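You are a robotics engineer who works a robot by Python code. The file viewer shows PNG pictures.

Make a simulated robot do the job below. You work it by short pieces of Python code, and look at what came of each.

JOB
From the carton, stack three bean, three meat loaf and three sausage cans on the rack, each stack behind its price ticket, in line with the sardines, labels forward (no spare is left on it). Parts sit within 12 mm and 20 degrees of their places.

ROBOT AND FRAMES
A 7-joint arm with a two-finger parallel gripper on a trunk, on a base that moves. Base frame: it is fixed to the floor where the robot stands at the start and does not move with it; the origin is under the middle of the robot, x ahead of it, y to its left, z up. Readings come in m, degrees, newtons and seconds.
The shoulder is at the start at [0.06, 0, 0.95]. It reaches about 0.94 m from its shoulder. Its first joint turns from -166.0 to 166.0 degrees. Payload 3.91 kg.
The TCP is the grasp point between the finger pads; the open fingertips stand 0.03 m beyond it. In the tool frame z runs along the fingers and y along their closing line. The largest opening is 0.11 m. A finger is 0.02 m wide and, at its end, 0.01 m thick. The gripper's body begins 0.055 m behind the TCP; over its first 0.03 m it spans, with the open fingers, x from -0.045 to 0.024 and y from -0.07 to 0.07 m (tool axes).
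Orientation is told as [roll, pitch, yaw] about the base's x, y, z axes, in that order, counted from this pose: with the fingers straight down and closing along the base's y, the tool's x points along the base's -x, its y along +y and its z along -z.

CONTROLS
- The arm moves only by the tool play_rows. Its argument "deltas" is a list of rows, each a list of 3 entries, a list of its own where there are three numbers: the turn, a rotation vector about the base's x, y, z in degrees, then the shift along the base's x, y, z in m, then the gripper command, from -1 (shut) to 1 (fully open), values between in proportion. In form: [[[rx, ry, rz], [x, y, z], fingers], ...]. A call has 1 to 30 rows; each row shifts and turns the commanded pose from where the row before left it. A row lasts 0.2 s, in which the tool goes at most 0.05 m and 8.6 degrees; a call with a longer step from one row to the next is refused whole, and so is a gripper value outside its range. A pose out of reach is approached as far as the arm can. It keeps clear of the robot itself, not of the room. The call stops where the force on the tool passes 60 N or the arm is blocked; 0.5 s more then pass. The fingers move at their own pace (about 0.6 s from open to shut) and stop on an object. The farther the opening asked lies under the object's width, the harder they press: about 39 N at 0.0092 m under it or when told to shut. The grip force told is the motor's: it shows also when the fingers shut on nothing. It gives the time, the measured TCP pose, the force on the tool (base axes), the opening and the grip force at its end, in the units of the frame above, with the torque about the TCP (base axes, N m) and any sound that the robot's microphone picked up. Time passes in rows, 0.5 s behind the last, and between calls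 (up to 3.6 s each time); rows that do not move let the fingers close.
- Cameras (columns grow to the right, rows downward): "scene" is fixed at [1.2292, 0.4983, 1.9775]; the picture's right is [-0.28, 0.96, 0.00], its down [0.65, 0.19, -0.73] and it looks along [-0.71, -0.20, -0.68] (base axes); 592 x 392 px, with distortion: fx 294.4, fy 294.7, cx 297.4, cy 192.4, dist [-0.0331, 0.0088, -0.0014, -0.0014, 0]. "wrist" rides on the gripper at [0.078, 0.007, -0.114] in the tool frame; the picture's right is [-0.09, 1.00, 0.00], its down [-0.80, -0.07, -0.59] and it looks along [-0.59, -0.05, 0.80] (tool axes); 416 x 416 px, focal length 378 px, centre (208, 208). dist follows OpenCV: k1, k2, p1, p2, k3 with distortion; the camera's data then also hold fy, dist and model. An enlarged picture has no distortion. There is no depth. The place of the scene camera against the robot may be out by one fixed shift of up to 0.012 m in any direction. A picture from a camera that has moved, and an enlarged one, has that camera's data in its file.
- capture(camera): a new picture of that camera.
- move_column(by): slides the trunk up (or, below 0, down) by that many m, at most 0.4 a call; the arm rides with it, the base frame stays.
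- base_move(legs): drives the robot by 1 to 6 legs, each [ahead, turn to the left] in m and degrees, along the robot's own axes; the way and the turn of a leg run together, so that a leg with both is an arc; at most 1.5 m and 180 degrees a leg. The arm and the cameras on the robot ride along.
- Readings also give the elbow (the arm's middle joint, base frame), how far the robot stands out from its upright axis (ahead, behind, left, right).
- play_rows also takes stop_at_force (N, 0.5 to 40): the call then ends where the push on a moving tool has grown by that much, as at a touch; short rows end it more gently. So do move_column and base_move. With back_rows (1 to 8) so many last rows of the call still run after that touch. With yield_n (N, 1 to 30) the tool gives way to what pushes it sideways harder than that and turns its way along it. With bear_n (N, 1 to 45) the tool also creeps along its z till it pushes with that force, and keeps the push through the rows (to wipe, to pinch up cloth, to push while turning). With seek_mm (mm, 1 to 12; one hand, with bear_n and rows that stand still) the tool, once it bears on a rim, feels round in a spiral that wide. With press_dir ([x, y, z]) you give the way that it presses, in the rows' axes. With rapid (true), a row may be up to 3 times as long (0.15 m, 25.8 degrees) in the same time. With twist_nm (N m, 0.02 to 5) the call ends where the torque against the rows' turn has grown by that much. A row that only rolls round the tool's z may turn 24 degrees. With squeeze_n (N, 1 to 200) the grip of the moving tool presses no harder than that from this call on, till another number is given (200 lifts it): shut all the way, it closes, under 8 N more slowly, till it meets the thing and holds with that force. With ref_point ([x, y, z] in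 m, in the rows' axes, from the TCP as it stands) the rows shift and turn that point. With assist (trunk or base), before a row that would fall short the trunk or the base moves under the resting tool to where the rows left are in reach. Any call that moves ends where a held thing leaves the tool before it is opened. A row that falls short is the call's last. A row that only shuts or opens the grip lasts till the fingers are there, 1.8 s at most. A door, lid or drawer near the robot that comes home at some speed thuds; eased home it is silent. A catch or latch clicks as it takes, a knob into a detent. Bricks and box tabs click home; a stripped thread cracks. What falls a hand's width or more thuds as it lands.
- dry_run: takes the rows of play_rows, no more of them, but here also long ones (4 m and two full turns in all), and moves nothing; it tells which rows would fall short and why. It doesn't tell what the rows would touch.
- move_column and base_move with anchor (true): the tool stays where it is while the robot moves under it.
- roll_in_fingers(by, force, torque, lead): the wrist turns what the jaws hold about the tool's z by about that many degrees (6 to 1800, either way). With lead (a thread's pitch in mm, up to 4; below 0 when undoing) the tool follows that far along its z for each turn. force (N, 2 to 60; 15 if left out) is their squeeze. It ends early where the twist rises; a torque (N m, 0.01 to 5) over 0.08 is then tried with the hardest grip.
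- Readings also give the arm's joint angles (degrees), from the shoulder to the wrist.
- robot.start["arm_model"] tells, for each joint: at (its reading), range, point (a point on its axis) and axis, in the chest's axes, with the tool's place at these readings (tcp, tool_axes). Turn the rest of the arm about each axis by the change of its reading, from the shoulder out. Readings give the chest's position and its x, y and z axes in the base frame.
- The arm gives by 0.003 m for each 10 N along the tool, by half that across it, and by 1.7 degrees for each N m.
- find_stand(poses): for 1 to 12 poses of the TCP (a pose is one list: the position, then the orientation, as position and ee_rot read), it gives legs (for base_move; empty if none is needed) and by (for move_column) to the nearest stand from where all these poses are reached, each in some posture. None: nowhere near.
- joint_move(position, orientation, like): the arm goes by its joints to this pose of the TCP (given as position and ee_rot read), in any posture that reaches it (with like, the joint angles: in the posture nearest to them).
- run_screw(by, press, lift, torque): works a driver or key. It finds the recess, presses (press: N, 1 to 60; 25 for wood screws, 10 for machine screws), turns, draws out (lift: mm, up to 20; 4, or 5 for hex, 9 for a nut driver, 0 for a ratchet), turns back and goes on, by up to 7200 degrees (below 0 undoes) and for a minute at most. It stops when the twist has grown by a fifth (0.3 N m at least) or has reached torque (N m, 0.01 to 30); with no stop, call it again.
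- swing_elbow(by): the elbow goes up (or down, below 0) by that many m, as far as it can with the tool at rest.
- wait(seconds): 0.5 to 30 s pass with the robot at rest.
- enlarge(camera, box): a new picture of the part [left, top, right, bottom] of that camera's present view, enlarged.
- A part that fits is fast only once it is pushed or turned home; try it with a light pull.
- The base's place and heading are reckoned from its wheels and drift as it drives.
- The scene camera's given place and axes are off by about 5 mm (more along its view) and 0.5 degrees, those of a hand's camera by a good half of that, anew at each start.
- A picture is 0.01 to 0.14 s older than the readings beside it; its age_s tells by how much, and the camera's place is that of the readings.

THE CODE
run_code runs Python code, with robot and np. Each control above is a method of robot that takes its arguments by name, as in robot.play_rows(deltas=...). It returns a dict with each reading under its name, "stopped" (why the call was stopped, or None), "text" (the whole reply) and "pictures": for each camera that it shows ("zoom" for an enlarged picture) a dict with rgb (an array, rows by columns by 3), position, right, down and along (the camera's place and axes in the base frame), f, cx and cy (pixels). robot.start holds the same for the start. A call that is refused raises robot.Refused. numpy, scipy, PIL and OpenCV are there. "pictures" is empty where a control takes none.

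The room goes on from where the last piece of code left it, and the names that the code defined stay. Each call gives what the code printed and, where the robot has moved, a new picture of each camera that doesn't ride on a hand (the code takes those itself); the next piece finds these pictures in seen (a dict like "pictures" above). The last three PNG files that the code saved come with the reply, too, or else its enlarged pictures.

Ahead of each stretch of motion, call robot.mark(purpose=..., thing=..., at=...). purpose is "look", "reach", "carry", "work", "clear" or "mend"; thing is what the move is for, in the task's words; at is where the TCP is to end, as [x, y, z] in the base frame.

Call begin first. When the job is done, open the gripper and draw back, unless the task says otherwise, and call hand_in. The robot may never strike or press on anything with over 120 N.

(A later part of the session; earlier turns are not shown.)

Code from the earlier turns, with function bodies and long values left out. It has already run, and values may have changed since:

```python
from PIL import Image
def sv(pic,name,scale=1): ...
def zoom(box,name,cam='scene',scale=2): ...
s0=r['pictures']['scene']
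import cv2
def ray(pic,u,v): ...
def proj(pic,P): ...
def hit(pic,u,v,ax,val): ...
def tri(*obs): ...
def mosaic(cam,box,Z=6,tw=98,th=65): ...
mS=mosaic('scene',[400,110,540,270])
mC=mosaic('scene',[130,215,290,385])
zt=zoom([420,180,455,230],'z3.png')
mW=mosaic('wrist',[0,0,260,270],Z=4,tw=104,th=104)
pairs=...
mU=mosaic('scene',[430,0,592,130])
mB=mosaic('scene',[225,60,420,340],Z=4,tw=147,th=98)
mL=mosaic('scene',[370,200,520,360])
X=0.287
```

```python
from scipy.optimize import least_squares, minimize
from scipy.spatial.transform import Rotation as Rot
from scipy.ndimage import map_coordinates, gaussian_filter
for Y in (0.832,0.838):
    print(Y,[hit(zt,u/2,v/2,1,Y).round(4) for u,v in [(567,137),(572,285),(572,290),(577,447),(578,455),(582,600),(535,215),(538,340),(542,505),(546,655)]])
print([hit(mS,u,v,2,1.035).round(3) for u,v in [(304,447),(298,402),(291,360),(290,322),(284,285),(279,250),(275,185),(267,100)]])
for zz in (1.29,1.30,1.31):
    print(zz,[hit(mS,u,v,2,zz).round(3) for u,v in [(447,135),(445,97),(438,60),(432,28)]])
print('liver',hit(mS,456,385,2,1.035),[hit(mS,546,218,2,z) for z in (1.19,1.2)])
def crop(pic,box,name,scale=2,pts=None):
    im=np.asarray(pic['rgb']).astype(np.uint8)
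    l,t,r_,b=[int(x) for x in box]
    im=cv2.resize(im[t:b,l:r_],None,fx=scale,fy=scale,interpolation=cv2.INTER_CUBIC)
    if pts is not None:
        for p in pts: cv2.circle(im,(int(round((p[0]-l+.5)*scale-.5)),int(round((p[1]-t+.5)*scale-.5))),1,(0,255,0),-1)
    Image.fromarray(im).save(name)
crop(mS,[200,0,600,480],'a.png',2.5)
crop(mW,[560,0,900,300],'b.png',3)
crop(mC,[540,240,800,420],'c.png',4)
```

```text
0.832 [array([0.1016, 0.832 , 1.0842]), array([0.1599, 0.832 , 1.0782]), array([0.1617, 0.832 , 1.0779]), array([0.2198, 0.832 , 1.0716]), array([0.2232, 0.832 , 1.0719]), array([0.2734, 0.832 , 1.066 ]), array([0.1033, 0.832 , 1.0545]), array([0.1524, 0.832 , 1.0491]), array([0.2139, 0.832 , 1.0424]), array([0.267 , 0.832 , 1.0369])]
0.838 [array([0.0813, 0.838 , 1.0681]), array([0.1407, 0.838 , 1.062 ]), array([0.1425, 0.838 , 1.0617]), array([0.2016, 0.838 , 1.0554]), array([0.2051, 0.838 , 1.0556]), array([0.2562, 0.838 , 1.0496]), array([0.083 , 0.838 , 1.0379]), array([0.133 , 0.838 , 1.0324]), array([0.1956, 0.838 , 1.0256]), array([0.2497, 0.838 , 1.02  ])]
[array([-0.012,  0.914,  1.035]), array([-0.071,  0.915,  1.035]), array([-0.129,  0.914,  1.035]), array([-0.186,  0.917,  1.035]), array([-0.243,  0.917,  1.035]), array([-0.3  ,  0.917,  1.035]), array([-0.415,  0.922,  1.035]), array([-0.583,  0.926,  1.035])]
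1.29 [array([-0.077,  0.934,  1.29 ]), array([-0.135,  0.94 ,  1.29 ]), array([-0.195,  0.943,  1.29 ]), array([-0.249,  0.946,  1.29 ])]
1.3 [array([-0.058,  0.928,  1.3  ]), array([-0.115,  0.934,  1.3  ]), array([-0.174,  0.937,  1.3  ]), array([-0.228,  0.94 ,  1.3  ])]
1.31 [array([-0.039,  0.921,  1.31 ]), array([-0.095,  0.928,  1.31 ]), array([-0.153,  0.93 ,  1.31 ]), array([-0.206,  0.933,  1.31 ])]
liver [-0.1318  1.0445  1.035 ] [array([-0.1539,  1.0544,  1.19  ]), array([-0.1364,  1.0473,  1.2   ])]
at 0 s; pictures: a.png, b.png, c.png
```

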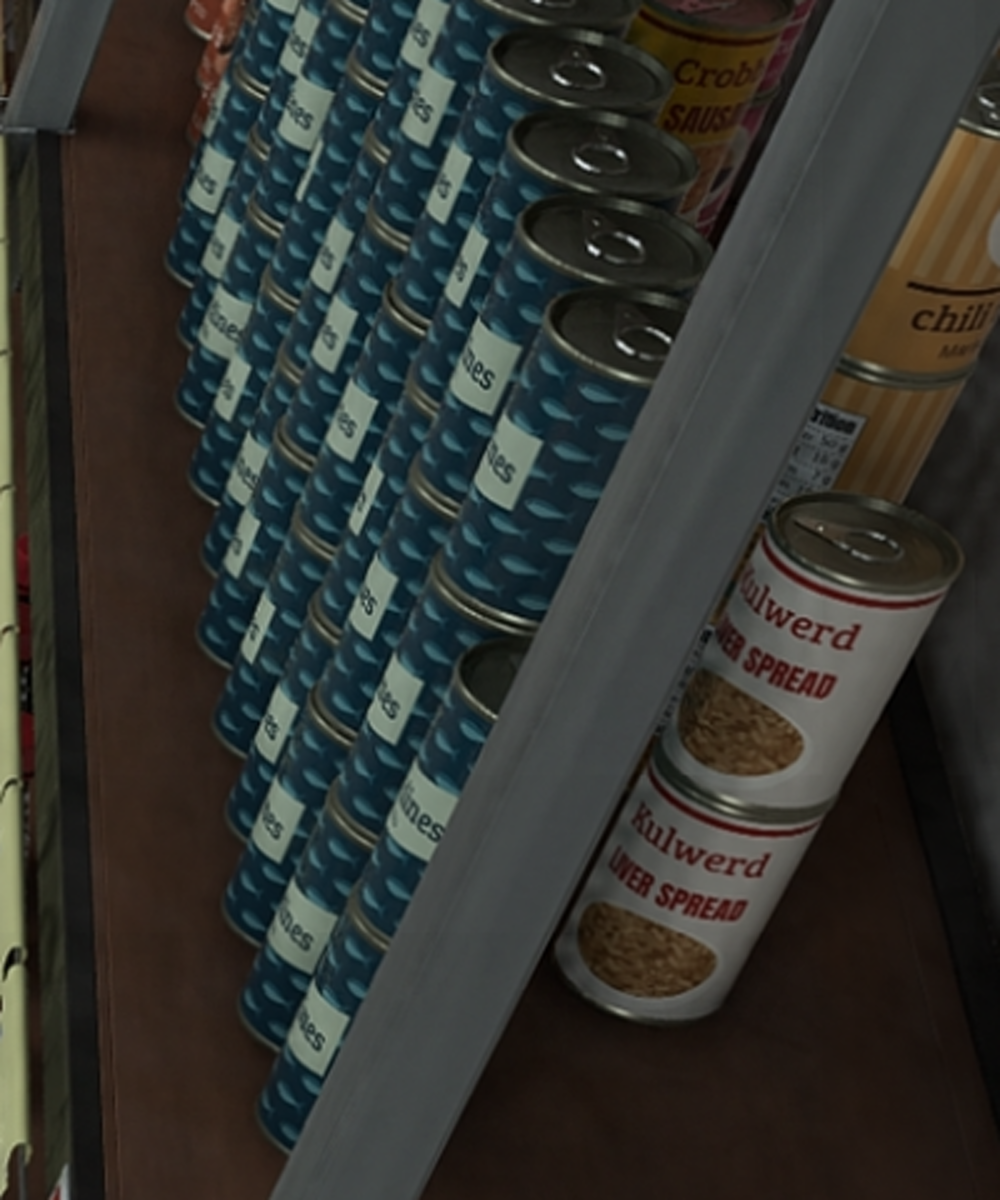

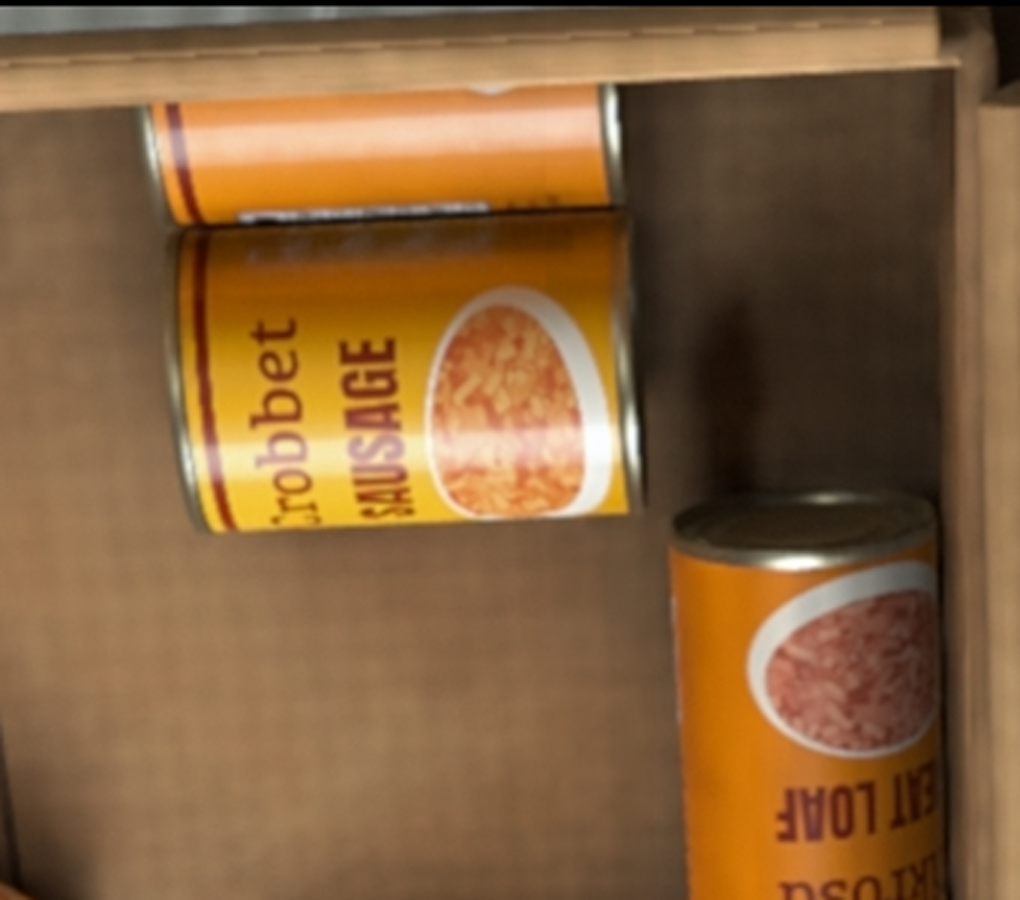

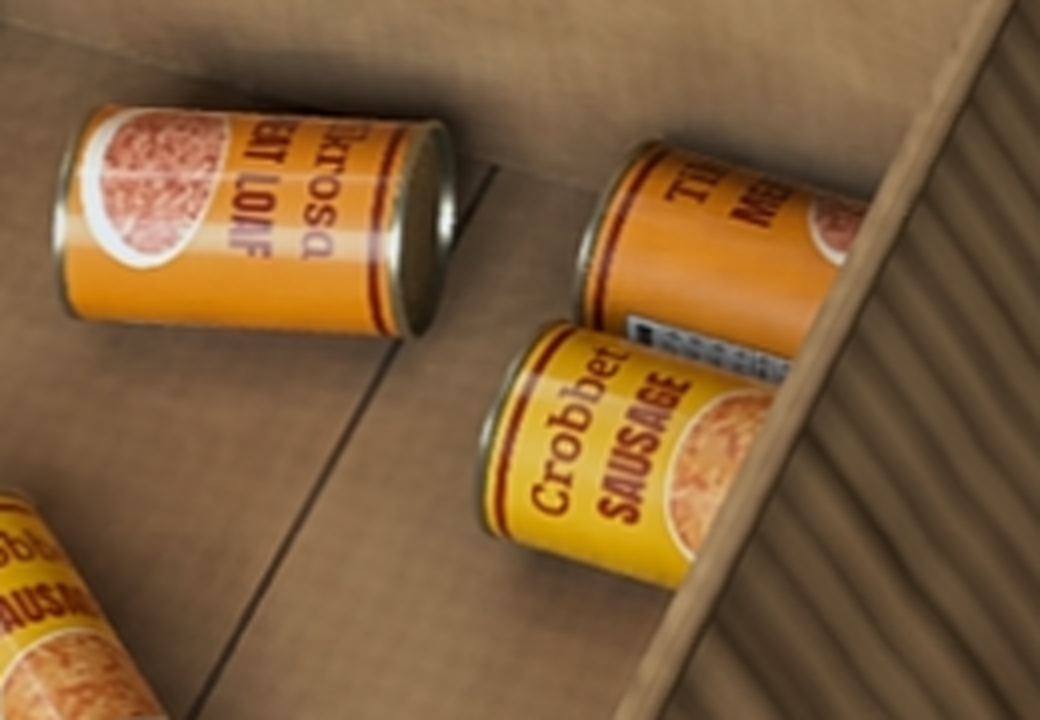

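```python
def basis(u):
    u=np.array(u,float);u/=np.linalg.norm(u)
    ref=np.array([0,0,1.]) if abs(u[2])<0.9 else np.array([0,-1.,0])
    a=ref-u*(ref@u);a/=np.linalg.norm(a);return u,a,np.cross(u,a)
def outline(pic,c,u,r,h,n=40):
    # silhouette points (3D) of a cylinder, with outward 3D directions
    u,a,b=basis(u); v=np.array(pic['position'])-c; vp=v-u*(v@u); D=np.linalg.norm(vp); e1=vp/D; e2=np.cross(u,e1)
    al=np.arccos(min(r/D,1)); P=[];N=[]
    for s in (1,-1):
        nn=np.cos(al)*e1+s*np.sin(al)*e2
        for t in np.linspace(-.42,.42,n//2): P.append(c+nn*r+u*h*t);N.append(nn)
    for s in (1,-1):
        vis=(v@u)*s>h/2
        ths=np.linspace(al+.15,2*np.pi-al-.15,n//2) if vis else np.linspace(-al+.15,al-.15,n//2)
        for th in ths:
            nn=np.cos(th)*e1+np.sin(th)*e2; P.append(c+nn*r+u*h/2*s);N.append(u*s+ (nn*0.7))
    return np.array(P),np.array(N)
def draw(pic,cans,name,box=None,scale=1,extra=None):
    im=np.asarray(pic['rgb']).astype(np.uint8).copy()
    l,t=(0,0)
    if box is not None:
        l,t,r_,b=[int(x) for x in box]; l=max(l,0);t=max(t,0); im=im[t:b,l:r_]
    im=cv2.resize(im,None,fx=scale,fy=scale,interpolation=cv2.INTER_CUBIC)
    def put(P,col):
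        for p in proj(pic,P): cv2.circle(im,(int(round((p[0]-l+.5)*scale-.5)),int(round((p[1]-t+.5)*scale-.5))),1,col,-1)
    for k in cans: put(outline(pic,k['c'],k['u'],k['r'],k['h'])[0],(0,255,0))
    if extra is not None: put(extra,(0,255,255))
    Image.fromarray(im).save(name)
def unwrap(pic,k,W=360,H=160):
    u,a,b=basis(k['u']); th=np.radians(np.linspace(-180,180,W,endpoint=False)); t=np.linspace(.55,-.55,H)
    nn=np.cos(th)[:,None]*a+np.sin(th)[:,None]*b
    P=k['c']+nn[None]*k['r']+t[:,None,None]*k['h']*u
    uv=proj(pic,P.reshape(-1,3)).reshape(H,W,2).astype(np.float32)
    im=cv2.remap(np.asarray(pic['rgb']).astype(np.uint8),uv[...,0],uv[...,1],cv2.INTER_LINEAR)
    vis=((np.array(pic['position'])-P)*nn[None]).sum(-1)>0
    return im*vis[...,None]
# silhouette corners in mW: top-a, top-b, bottom-a, bottom-b
cor={'B1':[(434,630),(514,628),(429,513),(510,511)],'B2':[(630,553),(686,500),(543,458),(602,404)],'B3':[(843,501),(862,575),(721,532),(741,604)],
'S1':[(468,239),(429,313),(593,314),(556,388)],'S2':[(617,76),(627,177),(769,70),(773,170)],'S3':[(650,355),(654,441),(781,351),(786,435)],'S4':[(822,651),(808,723),(707,631),(693,703)],
'M1':[(513,5),(545,98),(378,50),(409,143)],'M3':[(791,328),(878,326),(784,180),(874,178)],'M5':[(421,667),(417,738),(543,677),(535,749)]}
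ZF=0.458
cans={}
for n,q in cor.items():
    P=[hit(mW,*p,2,ZF+0.027) for p in q]
    top=(P[0]+P[1])/2;bot=(P[2]+P[3])/2;u=top-bot;h=np.linalg.norm(u);u/=h
    c=(top+bot)/2; o=np.array(mW['position']); side=np.cross(u,c-o);side/=np.linalg.norm(side)
    d=(abs((P[0]-P[1])@side)+abs((P[2]-P[3])@side))/2
    cans[n]=dict(c=c,u=u,r=d/2,h=h); print(n,c,round(np.degrees(np.arctan2(u[1],u[0])),1),round(d,4),round(h,4))
cans['M4']=dict(c=hit(mW,286,450,2,ZF+0.085)-[0,0,0.0425],u=np.array([0,0,1.]),r=.028,h=.085)
cans['M2']=dict(c=cans['S2']['c']+[-.056,0,0],u=cans['S2']['u'],r=.028,h=.085)
print(cans['M4'],cans['M2'])
draw(mW,cans.values(),'a.png'); draw(mC,cans.values(),'b.png')
rows=[]
for n,k in cans.items():
    im=np.ascontiguousarray(unwrap(mW,k))
    for x in range(0,360,30): cv2.line(im,(x,150),(x,160),(0,255,0),1)
    cv2.line(im,(180,0),(180,160),(0,255,0),1); cv2.putText(im,n,(2,20),0,.6,(255,255,255)); rows.append(im)
Image.fromarray(np.vstack([np.hstack(rows[i:i+3]) for i in range(0,12,3)])).resize((1620,960)).save('c.png')
```

```text
B1 [ 0.6977 -0.2233  0.485 ] -11.3 0.0533 0.0882
B2 [ 0.6409 -0.1142  0.485 ] 32.0 0.0512 0.0831
B3 [ 0.7036 -0.0054  0.485 ] 99.9 0.0501 0.0852
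S1 [ 0.5292 -0.1586  0.485 ] -127.7 0.0499 0.0846
S2 [ 0.4328 -0.0309  0.485 ] -92.8 0.0518 0.085
S3 [ 0.5912 -0.0403  0.485 ] -92.9 0.0516 0.0832
S4 [ 0.7976 -0.0397  0.485 ] 73.4 0.052 0.0831
M1 [ 0.3958 -0.1584  0.485 ] 100.9 0.048 0.0823
M3 [0.5116 0.0392 0.485 ] -3.0 0.0528 0.0857
M5 [ 0.8051 -0.2432  0.485 ] -101.1 0.0517 0.0859
{'c': array([ 0.5798, -0.2986,  0.5005]), 'u': array([0., 0., 1.]), 'r': 0.028, 'h': 0.085} {'c': array([ 0.3768, -0.0309,  0.485 ]), 'u': array([-0.0497, -0.9988,  0.    ]), 'r': 0.028, 'h': 0.085}
at 0 s; pictures: a.png, b.png, c.png
```

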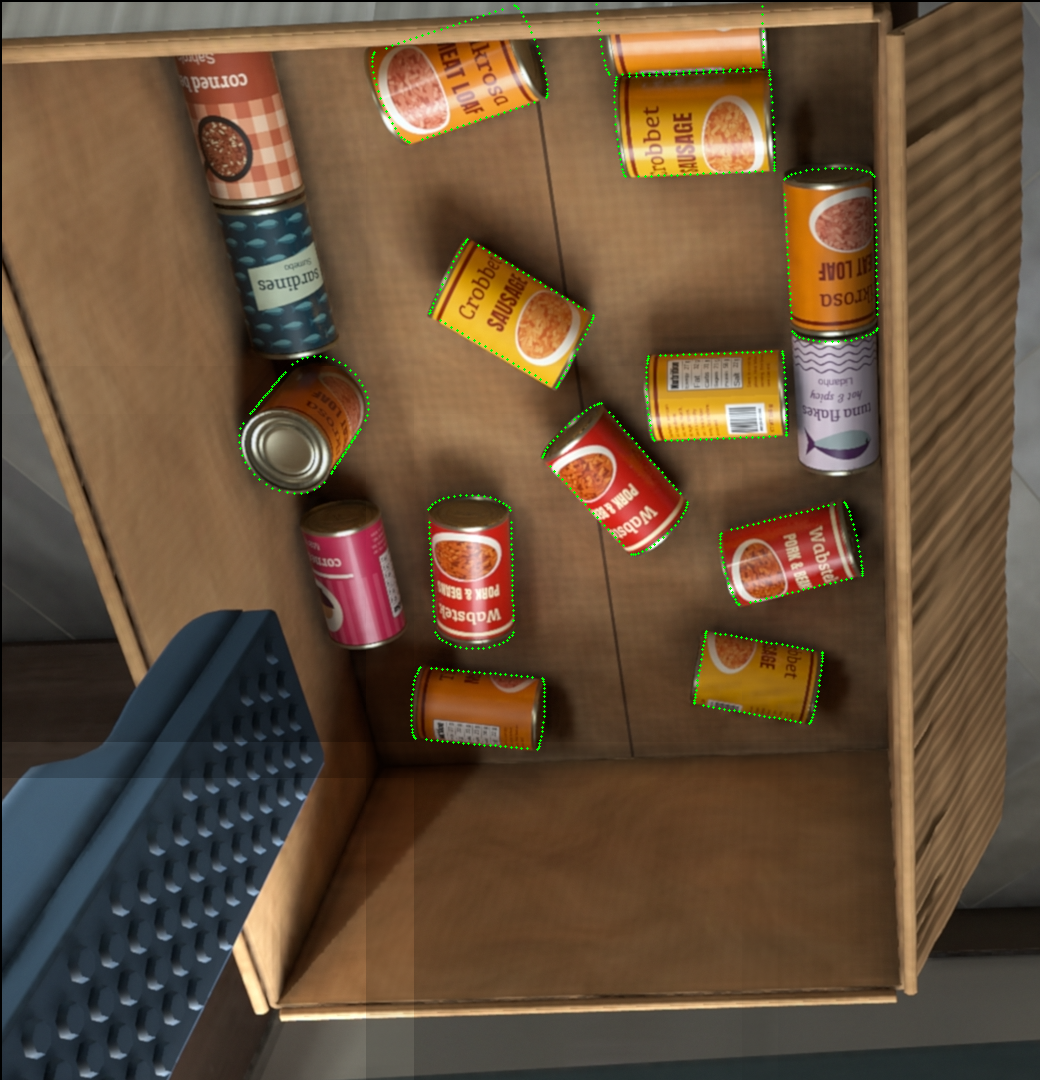

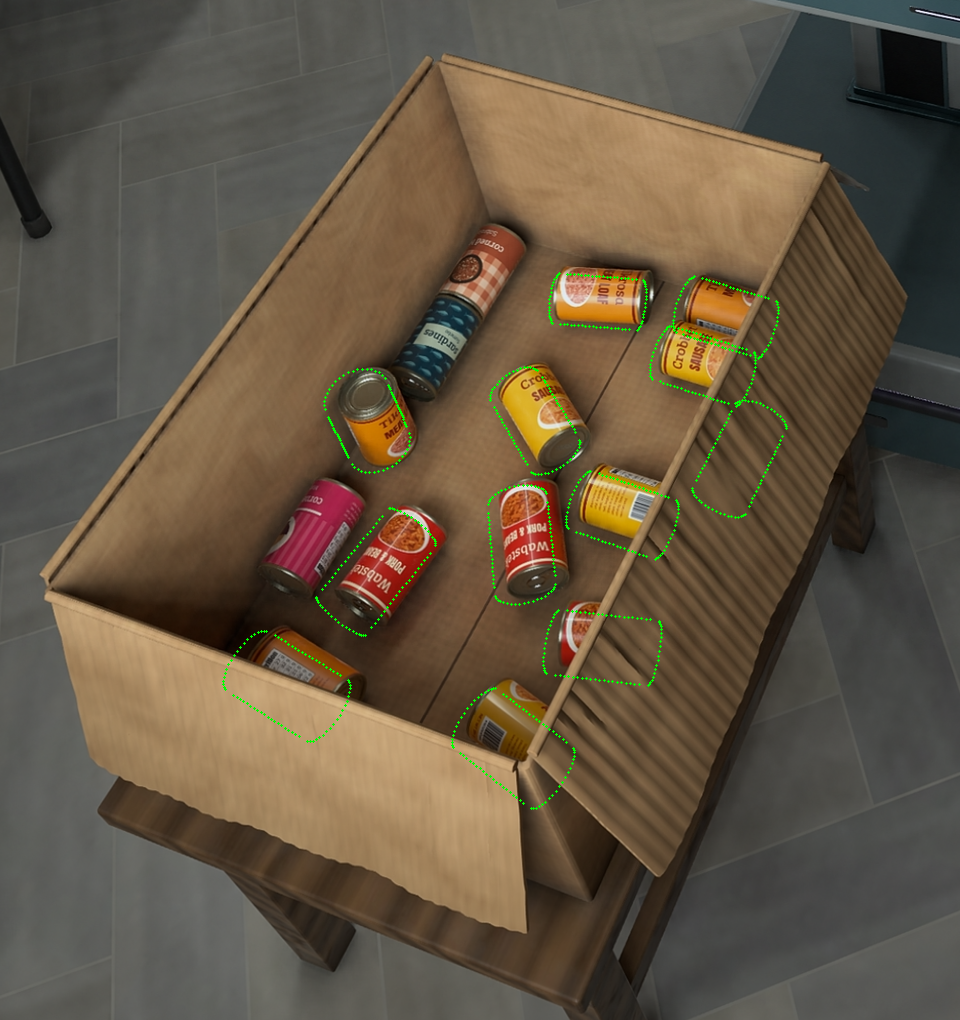

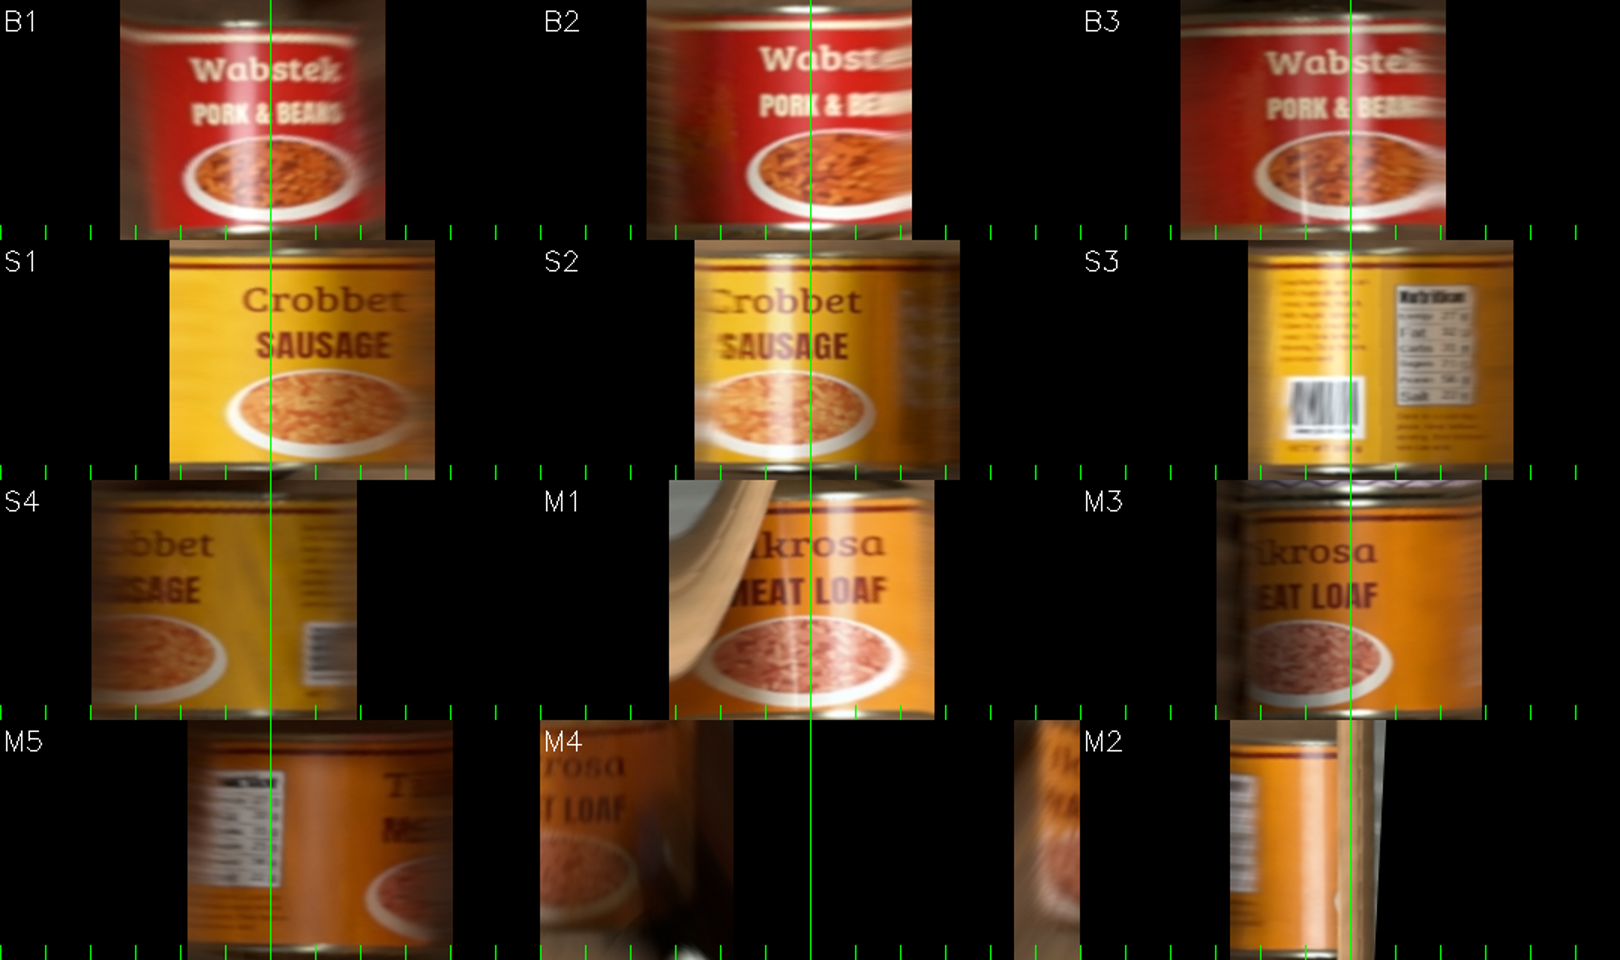

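```python
mH=mosaic('scene',[225,85,290,160]); 
T=np.array(robot.start['position'])
pts=[]
for s in (1,-1):
    pts+= [T+[0,s*.055,-.03],T+[0,s*.065,-.03],T+[0.045,s*.07,.055],T+[-.024,s*.07,.055],T+[0.045,s*.07,.085],T+[0,s*.05,.205]]
pts+=[T+[-.078,0.007,.114],T+[0,0,.205],T+[0,0,.135]]
draw(mH,[],'a.png',scale=3,extra=np.array(pts))
wpts=[]
for s in (1,-1):
    for yy in (.055,.065):
        for xx in (-.01,.01):
            for zz in (-.03,-.02,-.01,0,.01): wpts.append(T+[xx,s*yy,zz])
mWf=mosaic('wrist',[0,100,416,416],Z=3,tw=138,th=138)
draw(mWf,[],'b.png',extra=np.array(wpts))
```

```text
at 0 s; pictures: a.png, b.png
```

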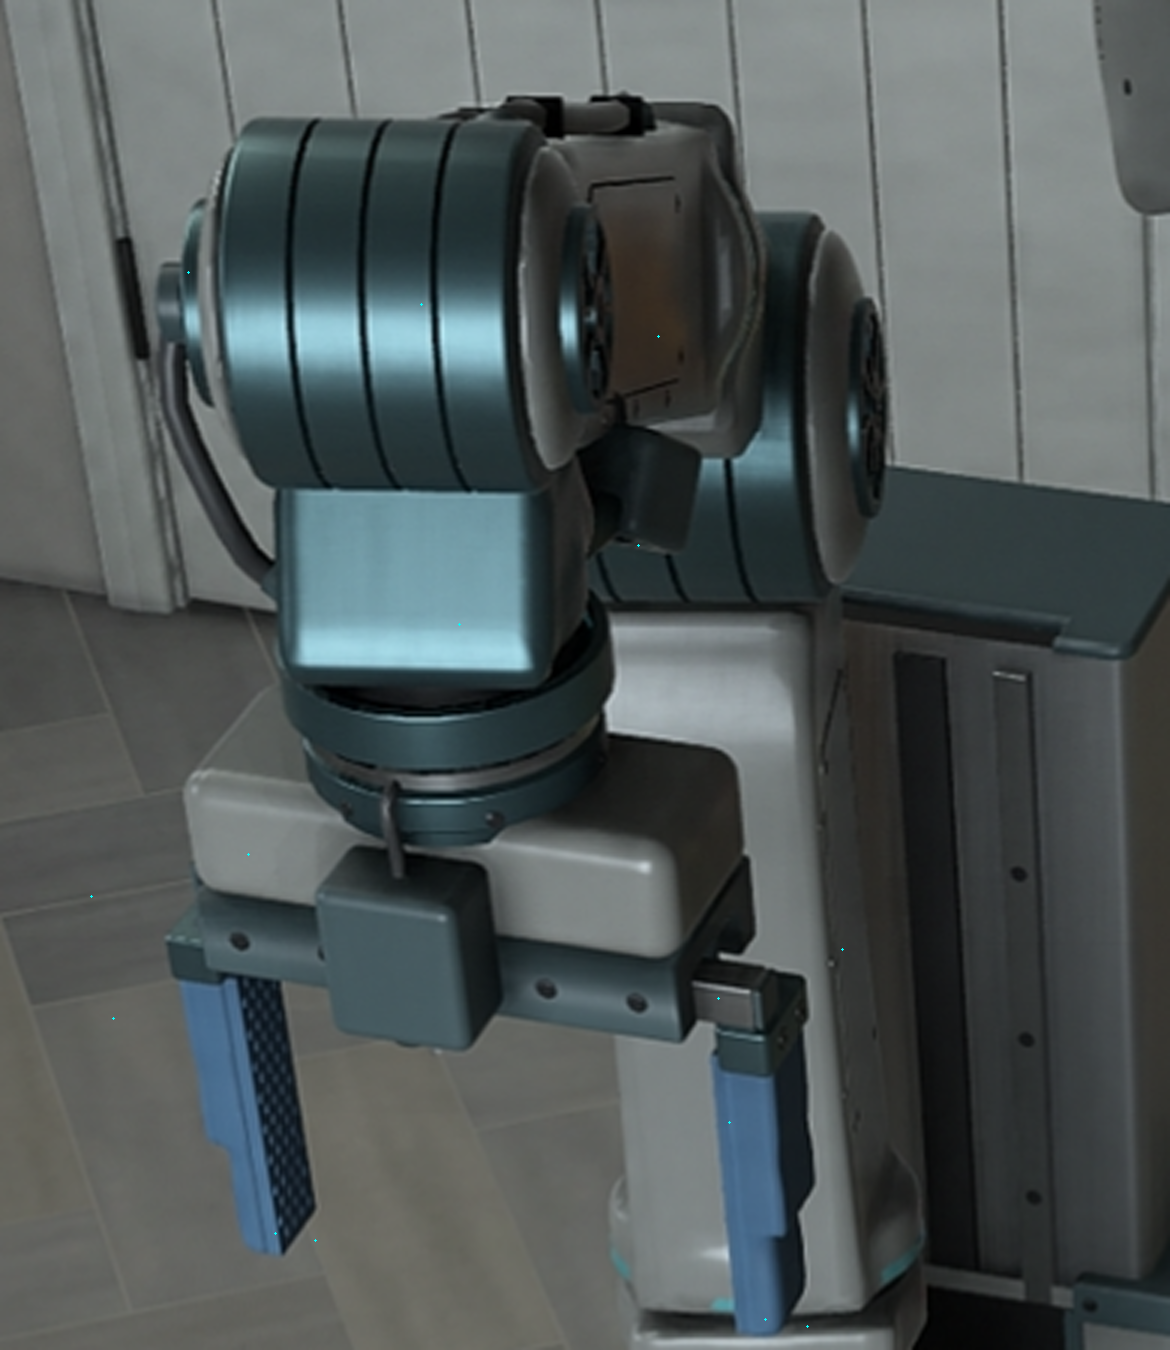

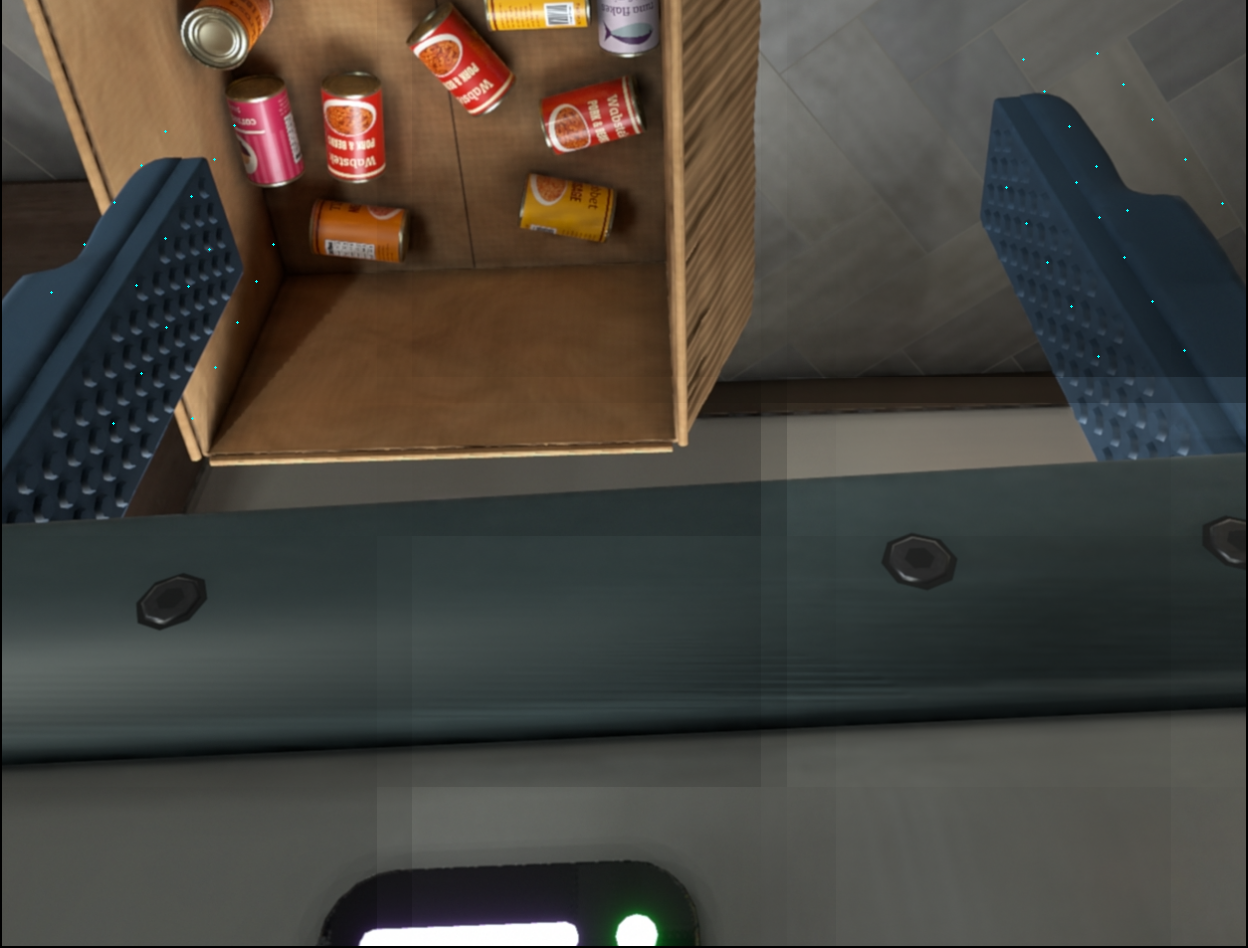

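```python
for z in (0.66,0.62,0.6,0.58,0.55): print(z,hit(mC,868,190,2,z))
AM=robot.start['arm_model']; Q0=np.array(AM['at']); AX=np.array(AM['axis']); AX/=np.linalg.norm(AX,axis=1)[:,None]; PT=np.array(AM['point']); RG=np.array(AM['range'])
TCP0=np.array(AM['tcp']); RT0=np.array(AM['tool_axes']).T
Uu,_,Vv=np.linalg.svd(RT0); RT0=Uu@Vv
R0=np.diag([-1.,1,-1])
def rv(a,deg): return Rot.from_rotvec(np.array(a,float)*np.radians(deg)).as_matrix()
def rod(a,t):
    K=np.array([[0,-a[2],a[1]],[a[2],0,-a[0]],[-a[1],a[0],0]]);return np.eye(3)+np.sin(t)*K+(1-np.cos(t))*K@K
def eul2R(e): return Rot.from_euler('xyz',e,degrees=True).as_matrix()@R0
def R2eul(R): return Rot.from_matrix(R@R0.T).as_euler('xyz',degrees=True)
def fk(q,ch):
    R=rv([0,0,1],ch[3]); p=np.array(ch[:3],float); pts=[];axs=[]
    for i in range(7):
        pts.append(R@PT[i]+p); axs.append(R@AX[i])
        Ri=rod(AX[i],np.radians(q[i]-Q0[i])); p=p+R@(PT[i]-Ri@PT[i]); R=R@Ri
    return R@TCP0+p,R@RT0,np.array(pts),np.array(axs)
def jac(P,pts,axs): return np.vstack([np.cross(axs,P-pts).T,axs.T])
def ik(P,R,ch,q,it=60,w3=0.0):
    q=np.array(q,float)
    for _ in range(it):
        p,r,pts,axs=fk(q,ch); e=np.r_[P-p,0.3*Rot.from_matrix(R@r.T).as_rotvec()]
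        J=jac(p,pts,axs);J[3:]*=.3
        Ji=J.T@np.linalg.inv(J@J.T+1e-4*np.eye(6)); dq=Ji@e
        if w3:
            g=np.zeros(7);g[2]=-np.radians(q[2])*w3; dq+=(np.eye(7)-Ji@J)@g
        n=np.abs(dq).max()
        if n>.3: dq*=.3/n
        q=np.clip(q+np.degrees(dq),RG[:,0],RG[:,1])
        if n<1e-4: break
    p,r,_,_=fk(q,ch)
    return q,np.linalg.norm(P-p)+0.3*np.linalg.norm(Rot.from_matrix(R@r.T).as_rotvec())
print(fk(robot.start['joint angles'],[0,0,.95,0])[:2])
ZZ=np.array([0,0,1.])
def gpose(c,u,hd,beta,s,g=0.0,d=0.018):
    u=np.array(u,float);hd=np.array(hd,float);b=np.radians(beta)
    z=-(np.cos(b)*hd+np.sin(b)*u); x=s*(np.cos(b)*u-np.sin(b)*hd)
    return np.array(c)+u*g-z*d,np.stack([x,np.cross(z,x),z],1)
def pickpose(k,tau,beta,s,**kw): return gpose(k['c'],k['u'],rv(k['u'],tau)@ZZ,beta,s,**kw)
def placepose(C,psi,beta,s,**kw): return gpose(C,ZZ,[-np.sin(np.radians(psi)),-np.cos(np.radians(psi)),0],beta,s,**kw)
def solve(P,R,ch):
    v=P-R[:,2]*.205-np.array(ch[:3]); a=-(np.degrees(np.arctan2(v[1],v[0]))-ch[3]); out=[]
    for q5,q6,q7 in [(0,50,0),(0,50,130),(0,50,-130),(90,40,90),(-90,40,-90),(90,40,-90),(-90,40,90),(0,-40,0),(0,-40,130),(0,-40,-130)]:
        q,e=ik(P,R,ch,[a,50,0,50,q5,q6,q7],w3=.3)
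        if e<2e-3 and not any(np.abs(q-o).max()<10 for o in out): out.append(q)
    return out
H=0.086;ZS=1.035
def lay(x,i): return np.array([x,0.94,ZS+H*(i+.5)])
for ch in ([0.07,0.13,0.95,0],):
    for n,(P,R) in {'S1':pickpose(cans['S1'],0,25,-1),'S1u':pickpose(cans['S1'],0,15,1),'S4':pickpose(cans['S4'],-25,0,-1),'M5':pickpose(cans['M5'],25,0,-1),'M5u':pickpose(cans['M5'],25,0,1),'B1':pickpose(cans['B1'],0,0,-1),'B2':pickpose(cans['B2'],0,25,-1),'B3':pickpose(cans['B3'],0,0,-1),
      'pS0':placepose(lay(.222,0),35,25,-1),'pS0u':placepose(lay(.222,0),35,15,1),'pS2':placepose(lay(.222,2),35,10,-1),'pM0':placepose(lay(.157,0),0,45,-1),'pB0':placepose(lay(.09,0),20,25,-1),'pB2':placepose(lay(.09,2),10,0,-1)}.items():
        print(n,round(np.linalg.norm(P-R[:,2]*.205-np.array(ch[:3])-[.06,0,0]),3),[q.round().astype(int).tolist() for q in solve(P,R,ch)])
```

```text
0.66 [0.3166 0.1042 0.66  ]
0.62 [0.2889 0.0922 0.62  ]
0.6 [0.2751 0.0863 0.6   ]
0.58 [0.2612 0.0803 0.58  ]
0.55 [0.2404 0.0713 0.55  ]
(array([0.332 , 0.0565, 1.3011]), array([[-1.    , -0.0001,  0.0014],
       [-0.0001,  1.    , -0.0001],
       [-0.0014, -0.0001, -1.    ]]))
S1 0.564 [[47, 74, 1, 92, 54, 30, 29], [50, 74, 4, 92, -131, -28, -147], [55, 75, 11, 92, 36, 24, 42]]
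S1u 0.554 [[51, 73, 10, 94, 18, 17, -117], [45, 72, 3, 94, 38, 19, -133], [46, 72, 5, 94, -145, -19, 50], [42, 72, -1, 94, -132, -22, 40]]
S4 0.65 [[15, 82, 2, 67, -25, 7, -65], [12, 82, -3, 67, 9, 6, -94], [14, 82, 1, 67, 164, -6, 108], [17, 82, 6, 67, -42, 8, -51], [9, 82, -8, 67, 37, 7, -118], [12, 82, -4, 67, -164, -6, 80], [9, 82, -8, 67, -141, -8, 61], [18, 82, 6, 67, 136, -8, 131]]
M5 0.731 [[31, 101, 0, 22, 15, 35, 59], [31, 101, -1, 22, -164, -35, -121]]
M5u 0.731 [[31, 101, 0, 22, 15, 35, -121], [31, 101, -1, 22, -164, -35, 59]]
B1 0.711 [[32, 90, 0, 40, 0, 49, -21]]
B2 0.675 [[18, 85, 0, 58, -23, 56, -34], [18, 85, 0, 58, 157, -56, 146]]
B3 0.637 [[14, 78, 1, 71, -2, 30, -112]]
pS0 0.682 [[-92, 45, 0, 55, -62, 38, 73], [-92, 45, 0, 55, 118, -38, -107]]
pS0u 0.661 [[-93, 43, 0, 63, -87, 36, -82], [-93, 43, 0, 63, 93, -36, 98]]
pS2 0.716 [[-93, 44, 0, 37, -64, 42, 65], [-93, 44, 0, 37, 116, -42, -115]]
pM0 0.713 [[-88, 47, 0, 39, 2, 48, -3]]
pB0 0.668 [[-100, 41, 0, 61, -62, 31, 71], [-100, 41, 0, 61, 118, -31, -109]]
pB2 0.667 [[-123, 41, -51, 61, -1, 0, 32], [-98, 34, 0, 61, -106, 18, 107], [-98, 34, 0, 61, 74, -18, -73], [-123, 41, -51, 61, -157, 0, -172], [-123, 41, -51, 61, 160, 0, -129], [-123, 41, -51, 61, -20, 0, 51]]
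at 0 s; pictures: none, as the robot has not moved
```

```python
mF=mosaic('scene',[240,200,330,320])
pts=[]
for z in (0.0,0.2):
    for t in np.linspace(-1,1,21): pts+= [[.25,t*.22,z],[t*.25,.22,z]]
for x in (0.28,0.30,0.32,0.34):
    for z in np.linspace(0,.45,10): pts.append([x,0.08,z])
draw(mF,[],'a.png',scale=2,extra=np.array(pts))
for x in (0.05,0.1,0.15):
    print(robot.find_stand(poses=[[x+.75,0,0.5,0,0,0]])['text'])
P,R=pickpose(cans['S1'],0,25,-1)
print(robot.dry_run(deltas=[[np.degrees(Rot.from_matrix(R@R0.T).as_rotvec()).tolist(),(P-T).tolist(),1]]))
```

```text
legs: [[0.0, 45.0], [0.5303, 0.0], [0.0, -45.0]]
by: 0.0
legs: [[0.0, 45.0], [0.5303, 0.0], [0.0, -45.0]]
by: -0.1
legs: [[0.0, 39.8], [0.5858, 0.0], [0.0, -39.8]]
by: -0.1
{'stopped': None, 'text': 'every row is in reach', 'every row is in reach': '', 'pictures': {}}
at 0 s; pictures: scene, a.png
```

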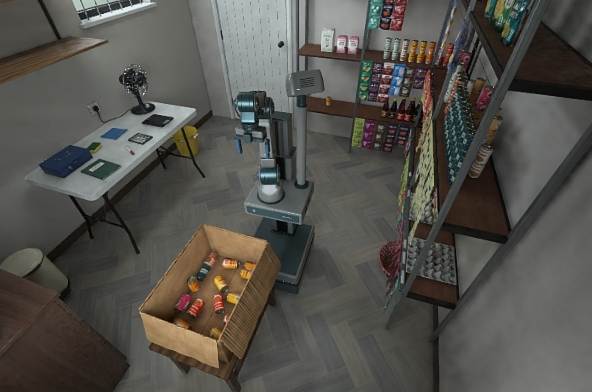

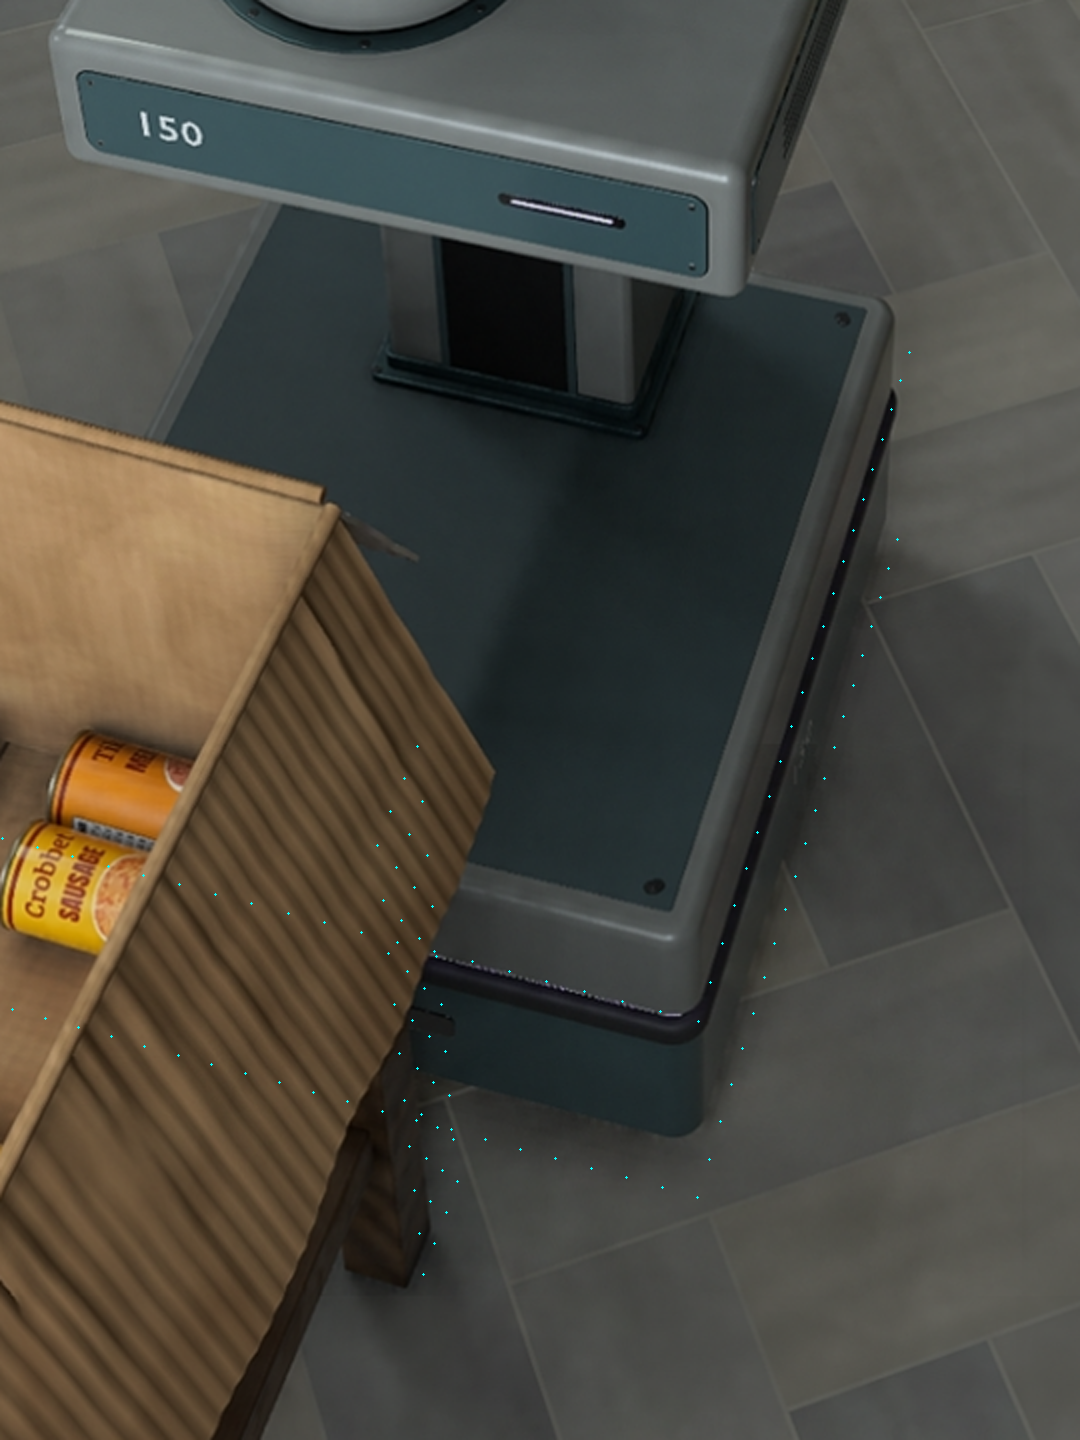

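```python
from scipy.spatial.transform import Slerp
def rowto(P0,Ra,P1,Rb,g=1): return [np.degrees(Rot.from_matrix(Rb@Ra.T).as_rotvec()).tolist(),(np.array(P1)-P0).tolist(),g]
def jpath(qs,ch,n=6):
    out=[]
    for a,b in zip(qs[:-1],qs[1:]):
        for t in np.linspace(0,1,n+1)[1:]: out.append(fk(np.array(a)*(1-t)+np.array(b)*t,ch)[:2])
    return out
def rows_of(P0,Ra,poses,g=1):
    rows=[]
    for P,R in poses: rows.append(rowto(P0,Ra,P,R,g));P0,Ra=P,R
    return rows
ch=[0.03,0.13,0.95,0]; off=np.array([0.03,0.13,0]); q00=np.array(robot.start['joint angles'])
tests={'S1':pickpose(cans['S1'],0,25,-1),'S4':pickpose(cans['S4'],-25,10,1),'B1':pickpose(cans['B1'],0,-15,-1),'B2':pickpose(cans['B2'],0,10,1),'B3':pickpose(cans['B3'],0,0,-1),
'pS0':placepose(lay(.222,0),35,25,-1),'pS2':placepose(lay(.222,2),30,0,-1),'pM0':placepose(lay(.157,0),0,40,-1),'pB0':placepose(lay(.09,0),20,25,-1),'pB0u':placepose(lay(.09,0),20,10,1),'pB2':placepose(lay(.09,2),10,-15,-1),
'rg1':placepose([.11,.895,1.078],-35,10,1),'rg2':placepose([.11,.895,1.078],55,10,1),'rg1d':placepose([.11,.895,1.078],-35,25,-1),'rg2d':placepose([.11,.895,1.078],55,25,-1)}
for n,(P,R) in tests.items():
    S=solve(P,R,ch)
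    if not S: print(n,'no IK');continue
    q=S[0]; rows=rows_of(T,eul2R(robot.start['ee_rot']),jpath([q00,q],[0,0,.95,0],12))
    print(n,[s.round().astype(int).tolist() for s in S[:2]],robot.dry_run(deltas=rows)['text'][:300])
```

```text
S1 [[44, 76, 0, 85, 51, 32, 37], [45, 76, 3, 85, -132, -31, -141]] every row is in reach
S4 [[8, 88, -4, 51, -29, 20, 128], [9, 88, -1, 51, 145, -21, -49]] every row is in reach
B1 [[32, 87, 0, 49, 10, 30, -29]] every row is in reach
B2 [[21, 83, 0, 59, -11, 44, 135]] every row is in reach
B3 [[13, 83, 0, 59, -1, 38, -112]] every row is in reach
pS0 [[-89, 45, 0, 55, -60, 35, 70], [-89, 45, 0, 55, 120, -35, -109]] every row is in reach
pS2 [[-88, 39, 0, 53, -94, 28, 94], [-88, 39, 0, 53, 86, -28, -86]] every row is in reach
pM0 [[-84, 44, 0, 48, 7, 38, -10]] every row is in reach
pB0 [[-96, 40, 0, 63, -61, 27, 69], [-96, 40, 0, 63, 119, -27, -110]] every row is in reach
pB0u [[-97, 40, 0, 73, -112, 29, -60], [-97, 40, 0, 73, 68, -29, 120]] every row is in reach
pB2 [[-94, 35, 0, 68, 26, -32, -26], [-94, 35, 0, 68, -154, 32, 154]] every row is in reach
rg1 [[-76, 39, 0, 75, 98, 49, 67], [-76, 39, 0, 75, -82, -49, -113]] every row is in reach
rg2 [[-104, 49, 0, 56, -85, 67, -78], [-104, 49, 0, 56, 95, -67, 102]] every row is in reach
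rg1d [[-77, 39, 0, 66, 69, 46, -86], [-77, 39, 0, 66, -111, -46, 94]] every row is in reach
rg2d [[-103, 49, 0, 46, -65, 67, 85], [-103, 49, 0, 46, 115, -67, -94]] every row is in reach
at 0 s; pictures: scene
```

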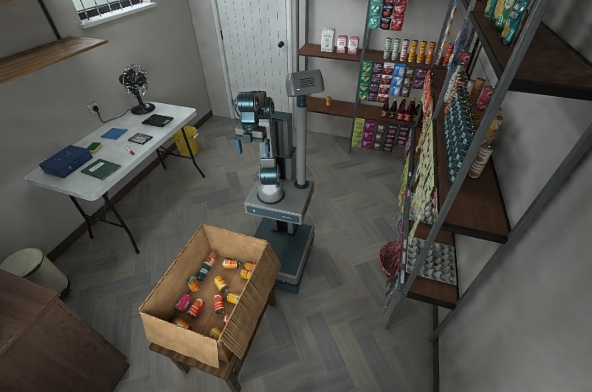

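```python
robot.mark(purpose='reach',thing='sausage can in the carton',at=[0.36,0.19,1.30])
r=robot.base_move(legs=[[-0.159,-50],[-0.159,50],[0.305,0]])
print(r['text']); st=r
mW2=mosaic('wrist',[0,0,260,270],Z=4,tw=104,th=104); sv(mW2,'mW.png')
```

```text
time: 6.9
position: [0.3627, 0.16, 1.2991]
ee_rot: [0.0, 0.0, -3.0]
ft_force: [-0.6, -0.1, 0.2]
moment: [0.01, -0.01, -0.04]
opening: 0.1101
gripper_force: 0.1
joint angles: [-17.9, -9.9, -4.6, 76.2, -0.9, 113.6, 13.0]
elbow: [0.0626, 0.1097, 1.3302]
trunk travel left (down, up): [-0.395, 0.215]
robot x, y, heading: [0.0275, 0.1243, -3.2]
stands out: [0.38, 0.25, 0.274, 0.258]
chest position: [0.0285, 0.1217, 0.9491]
chest axes: [[0.9986, -0.0533, 0.0001], [0.0533, 0.9986, -0.0001], [-0.0001, 0.0001, 1.0]]
at 7 s; pictures: scene, mW.png
```

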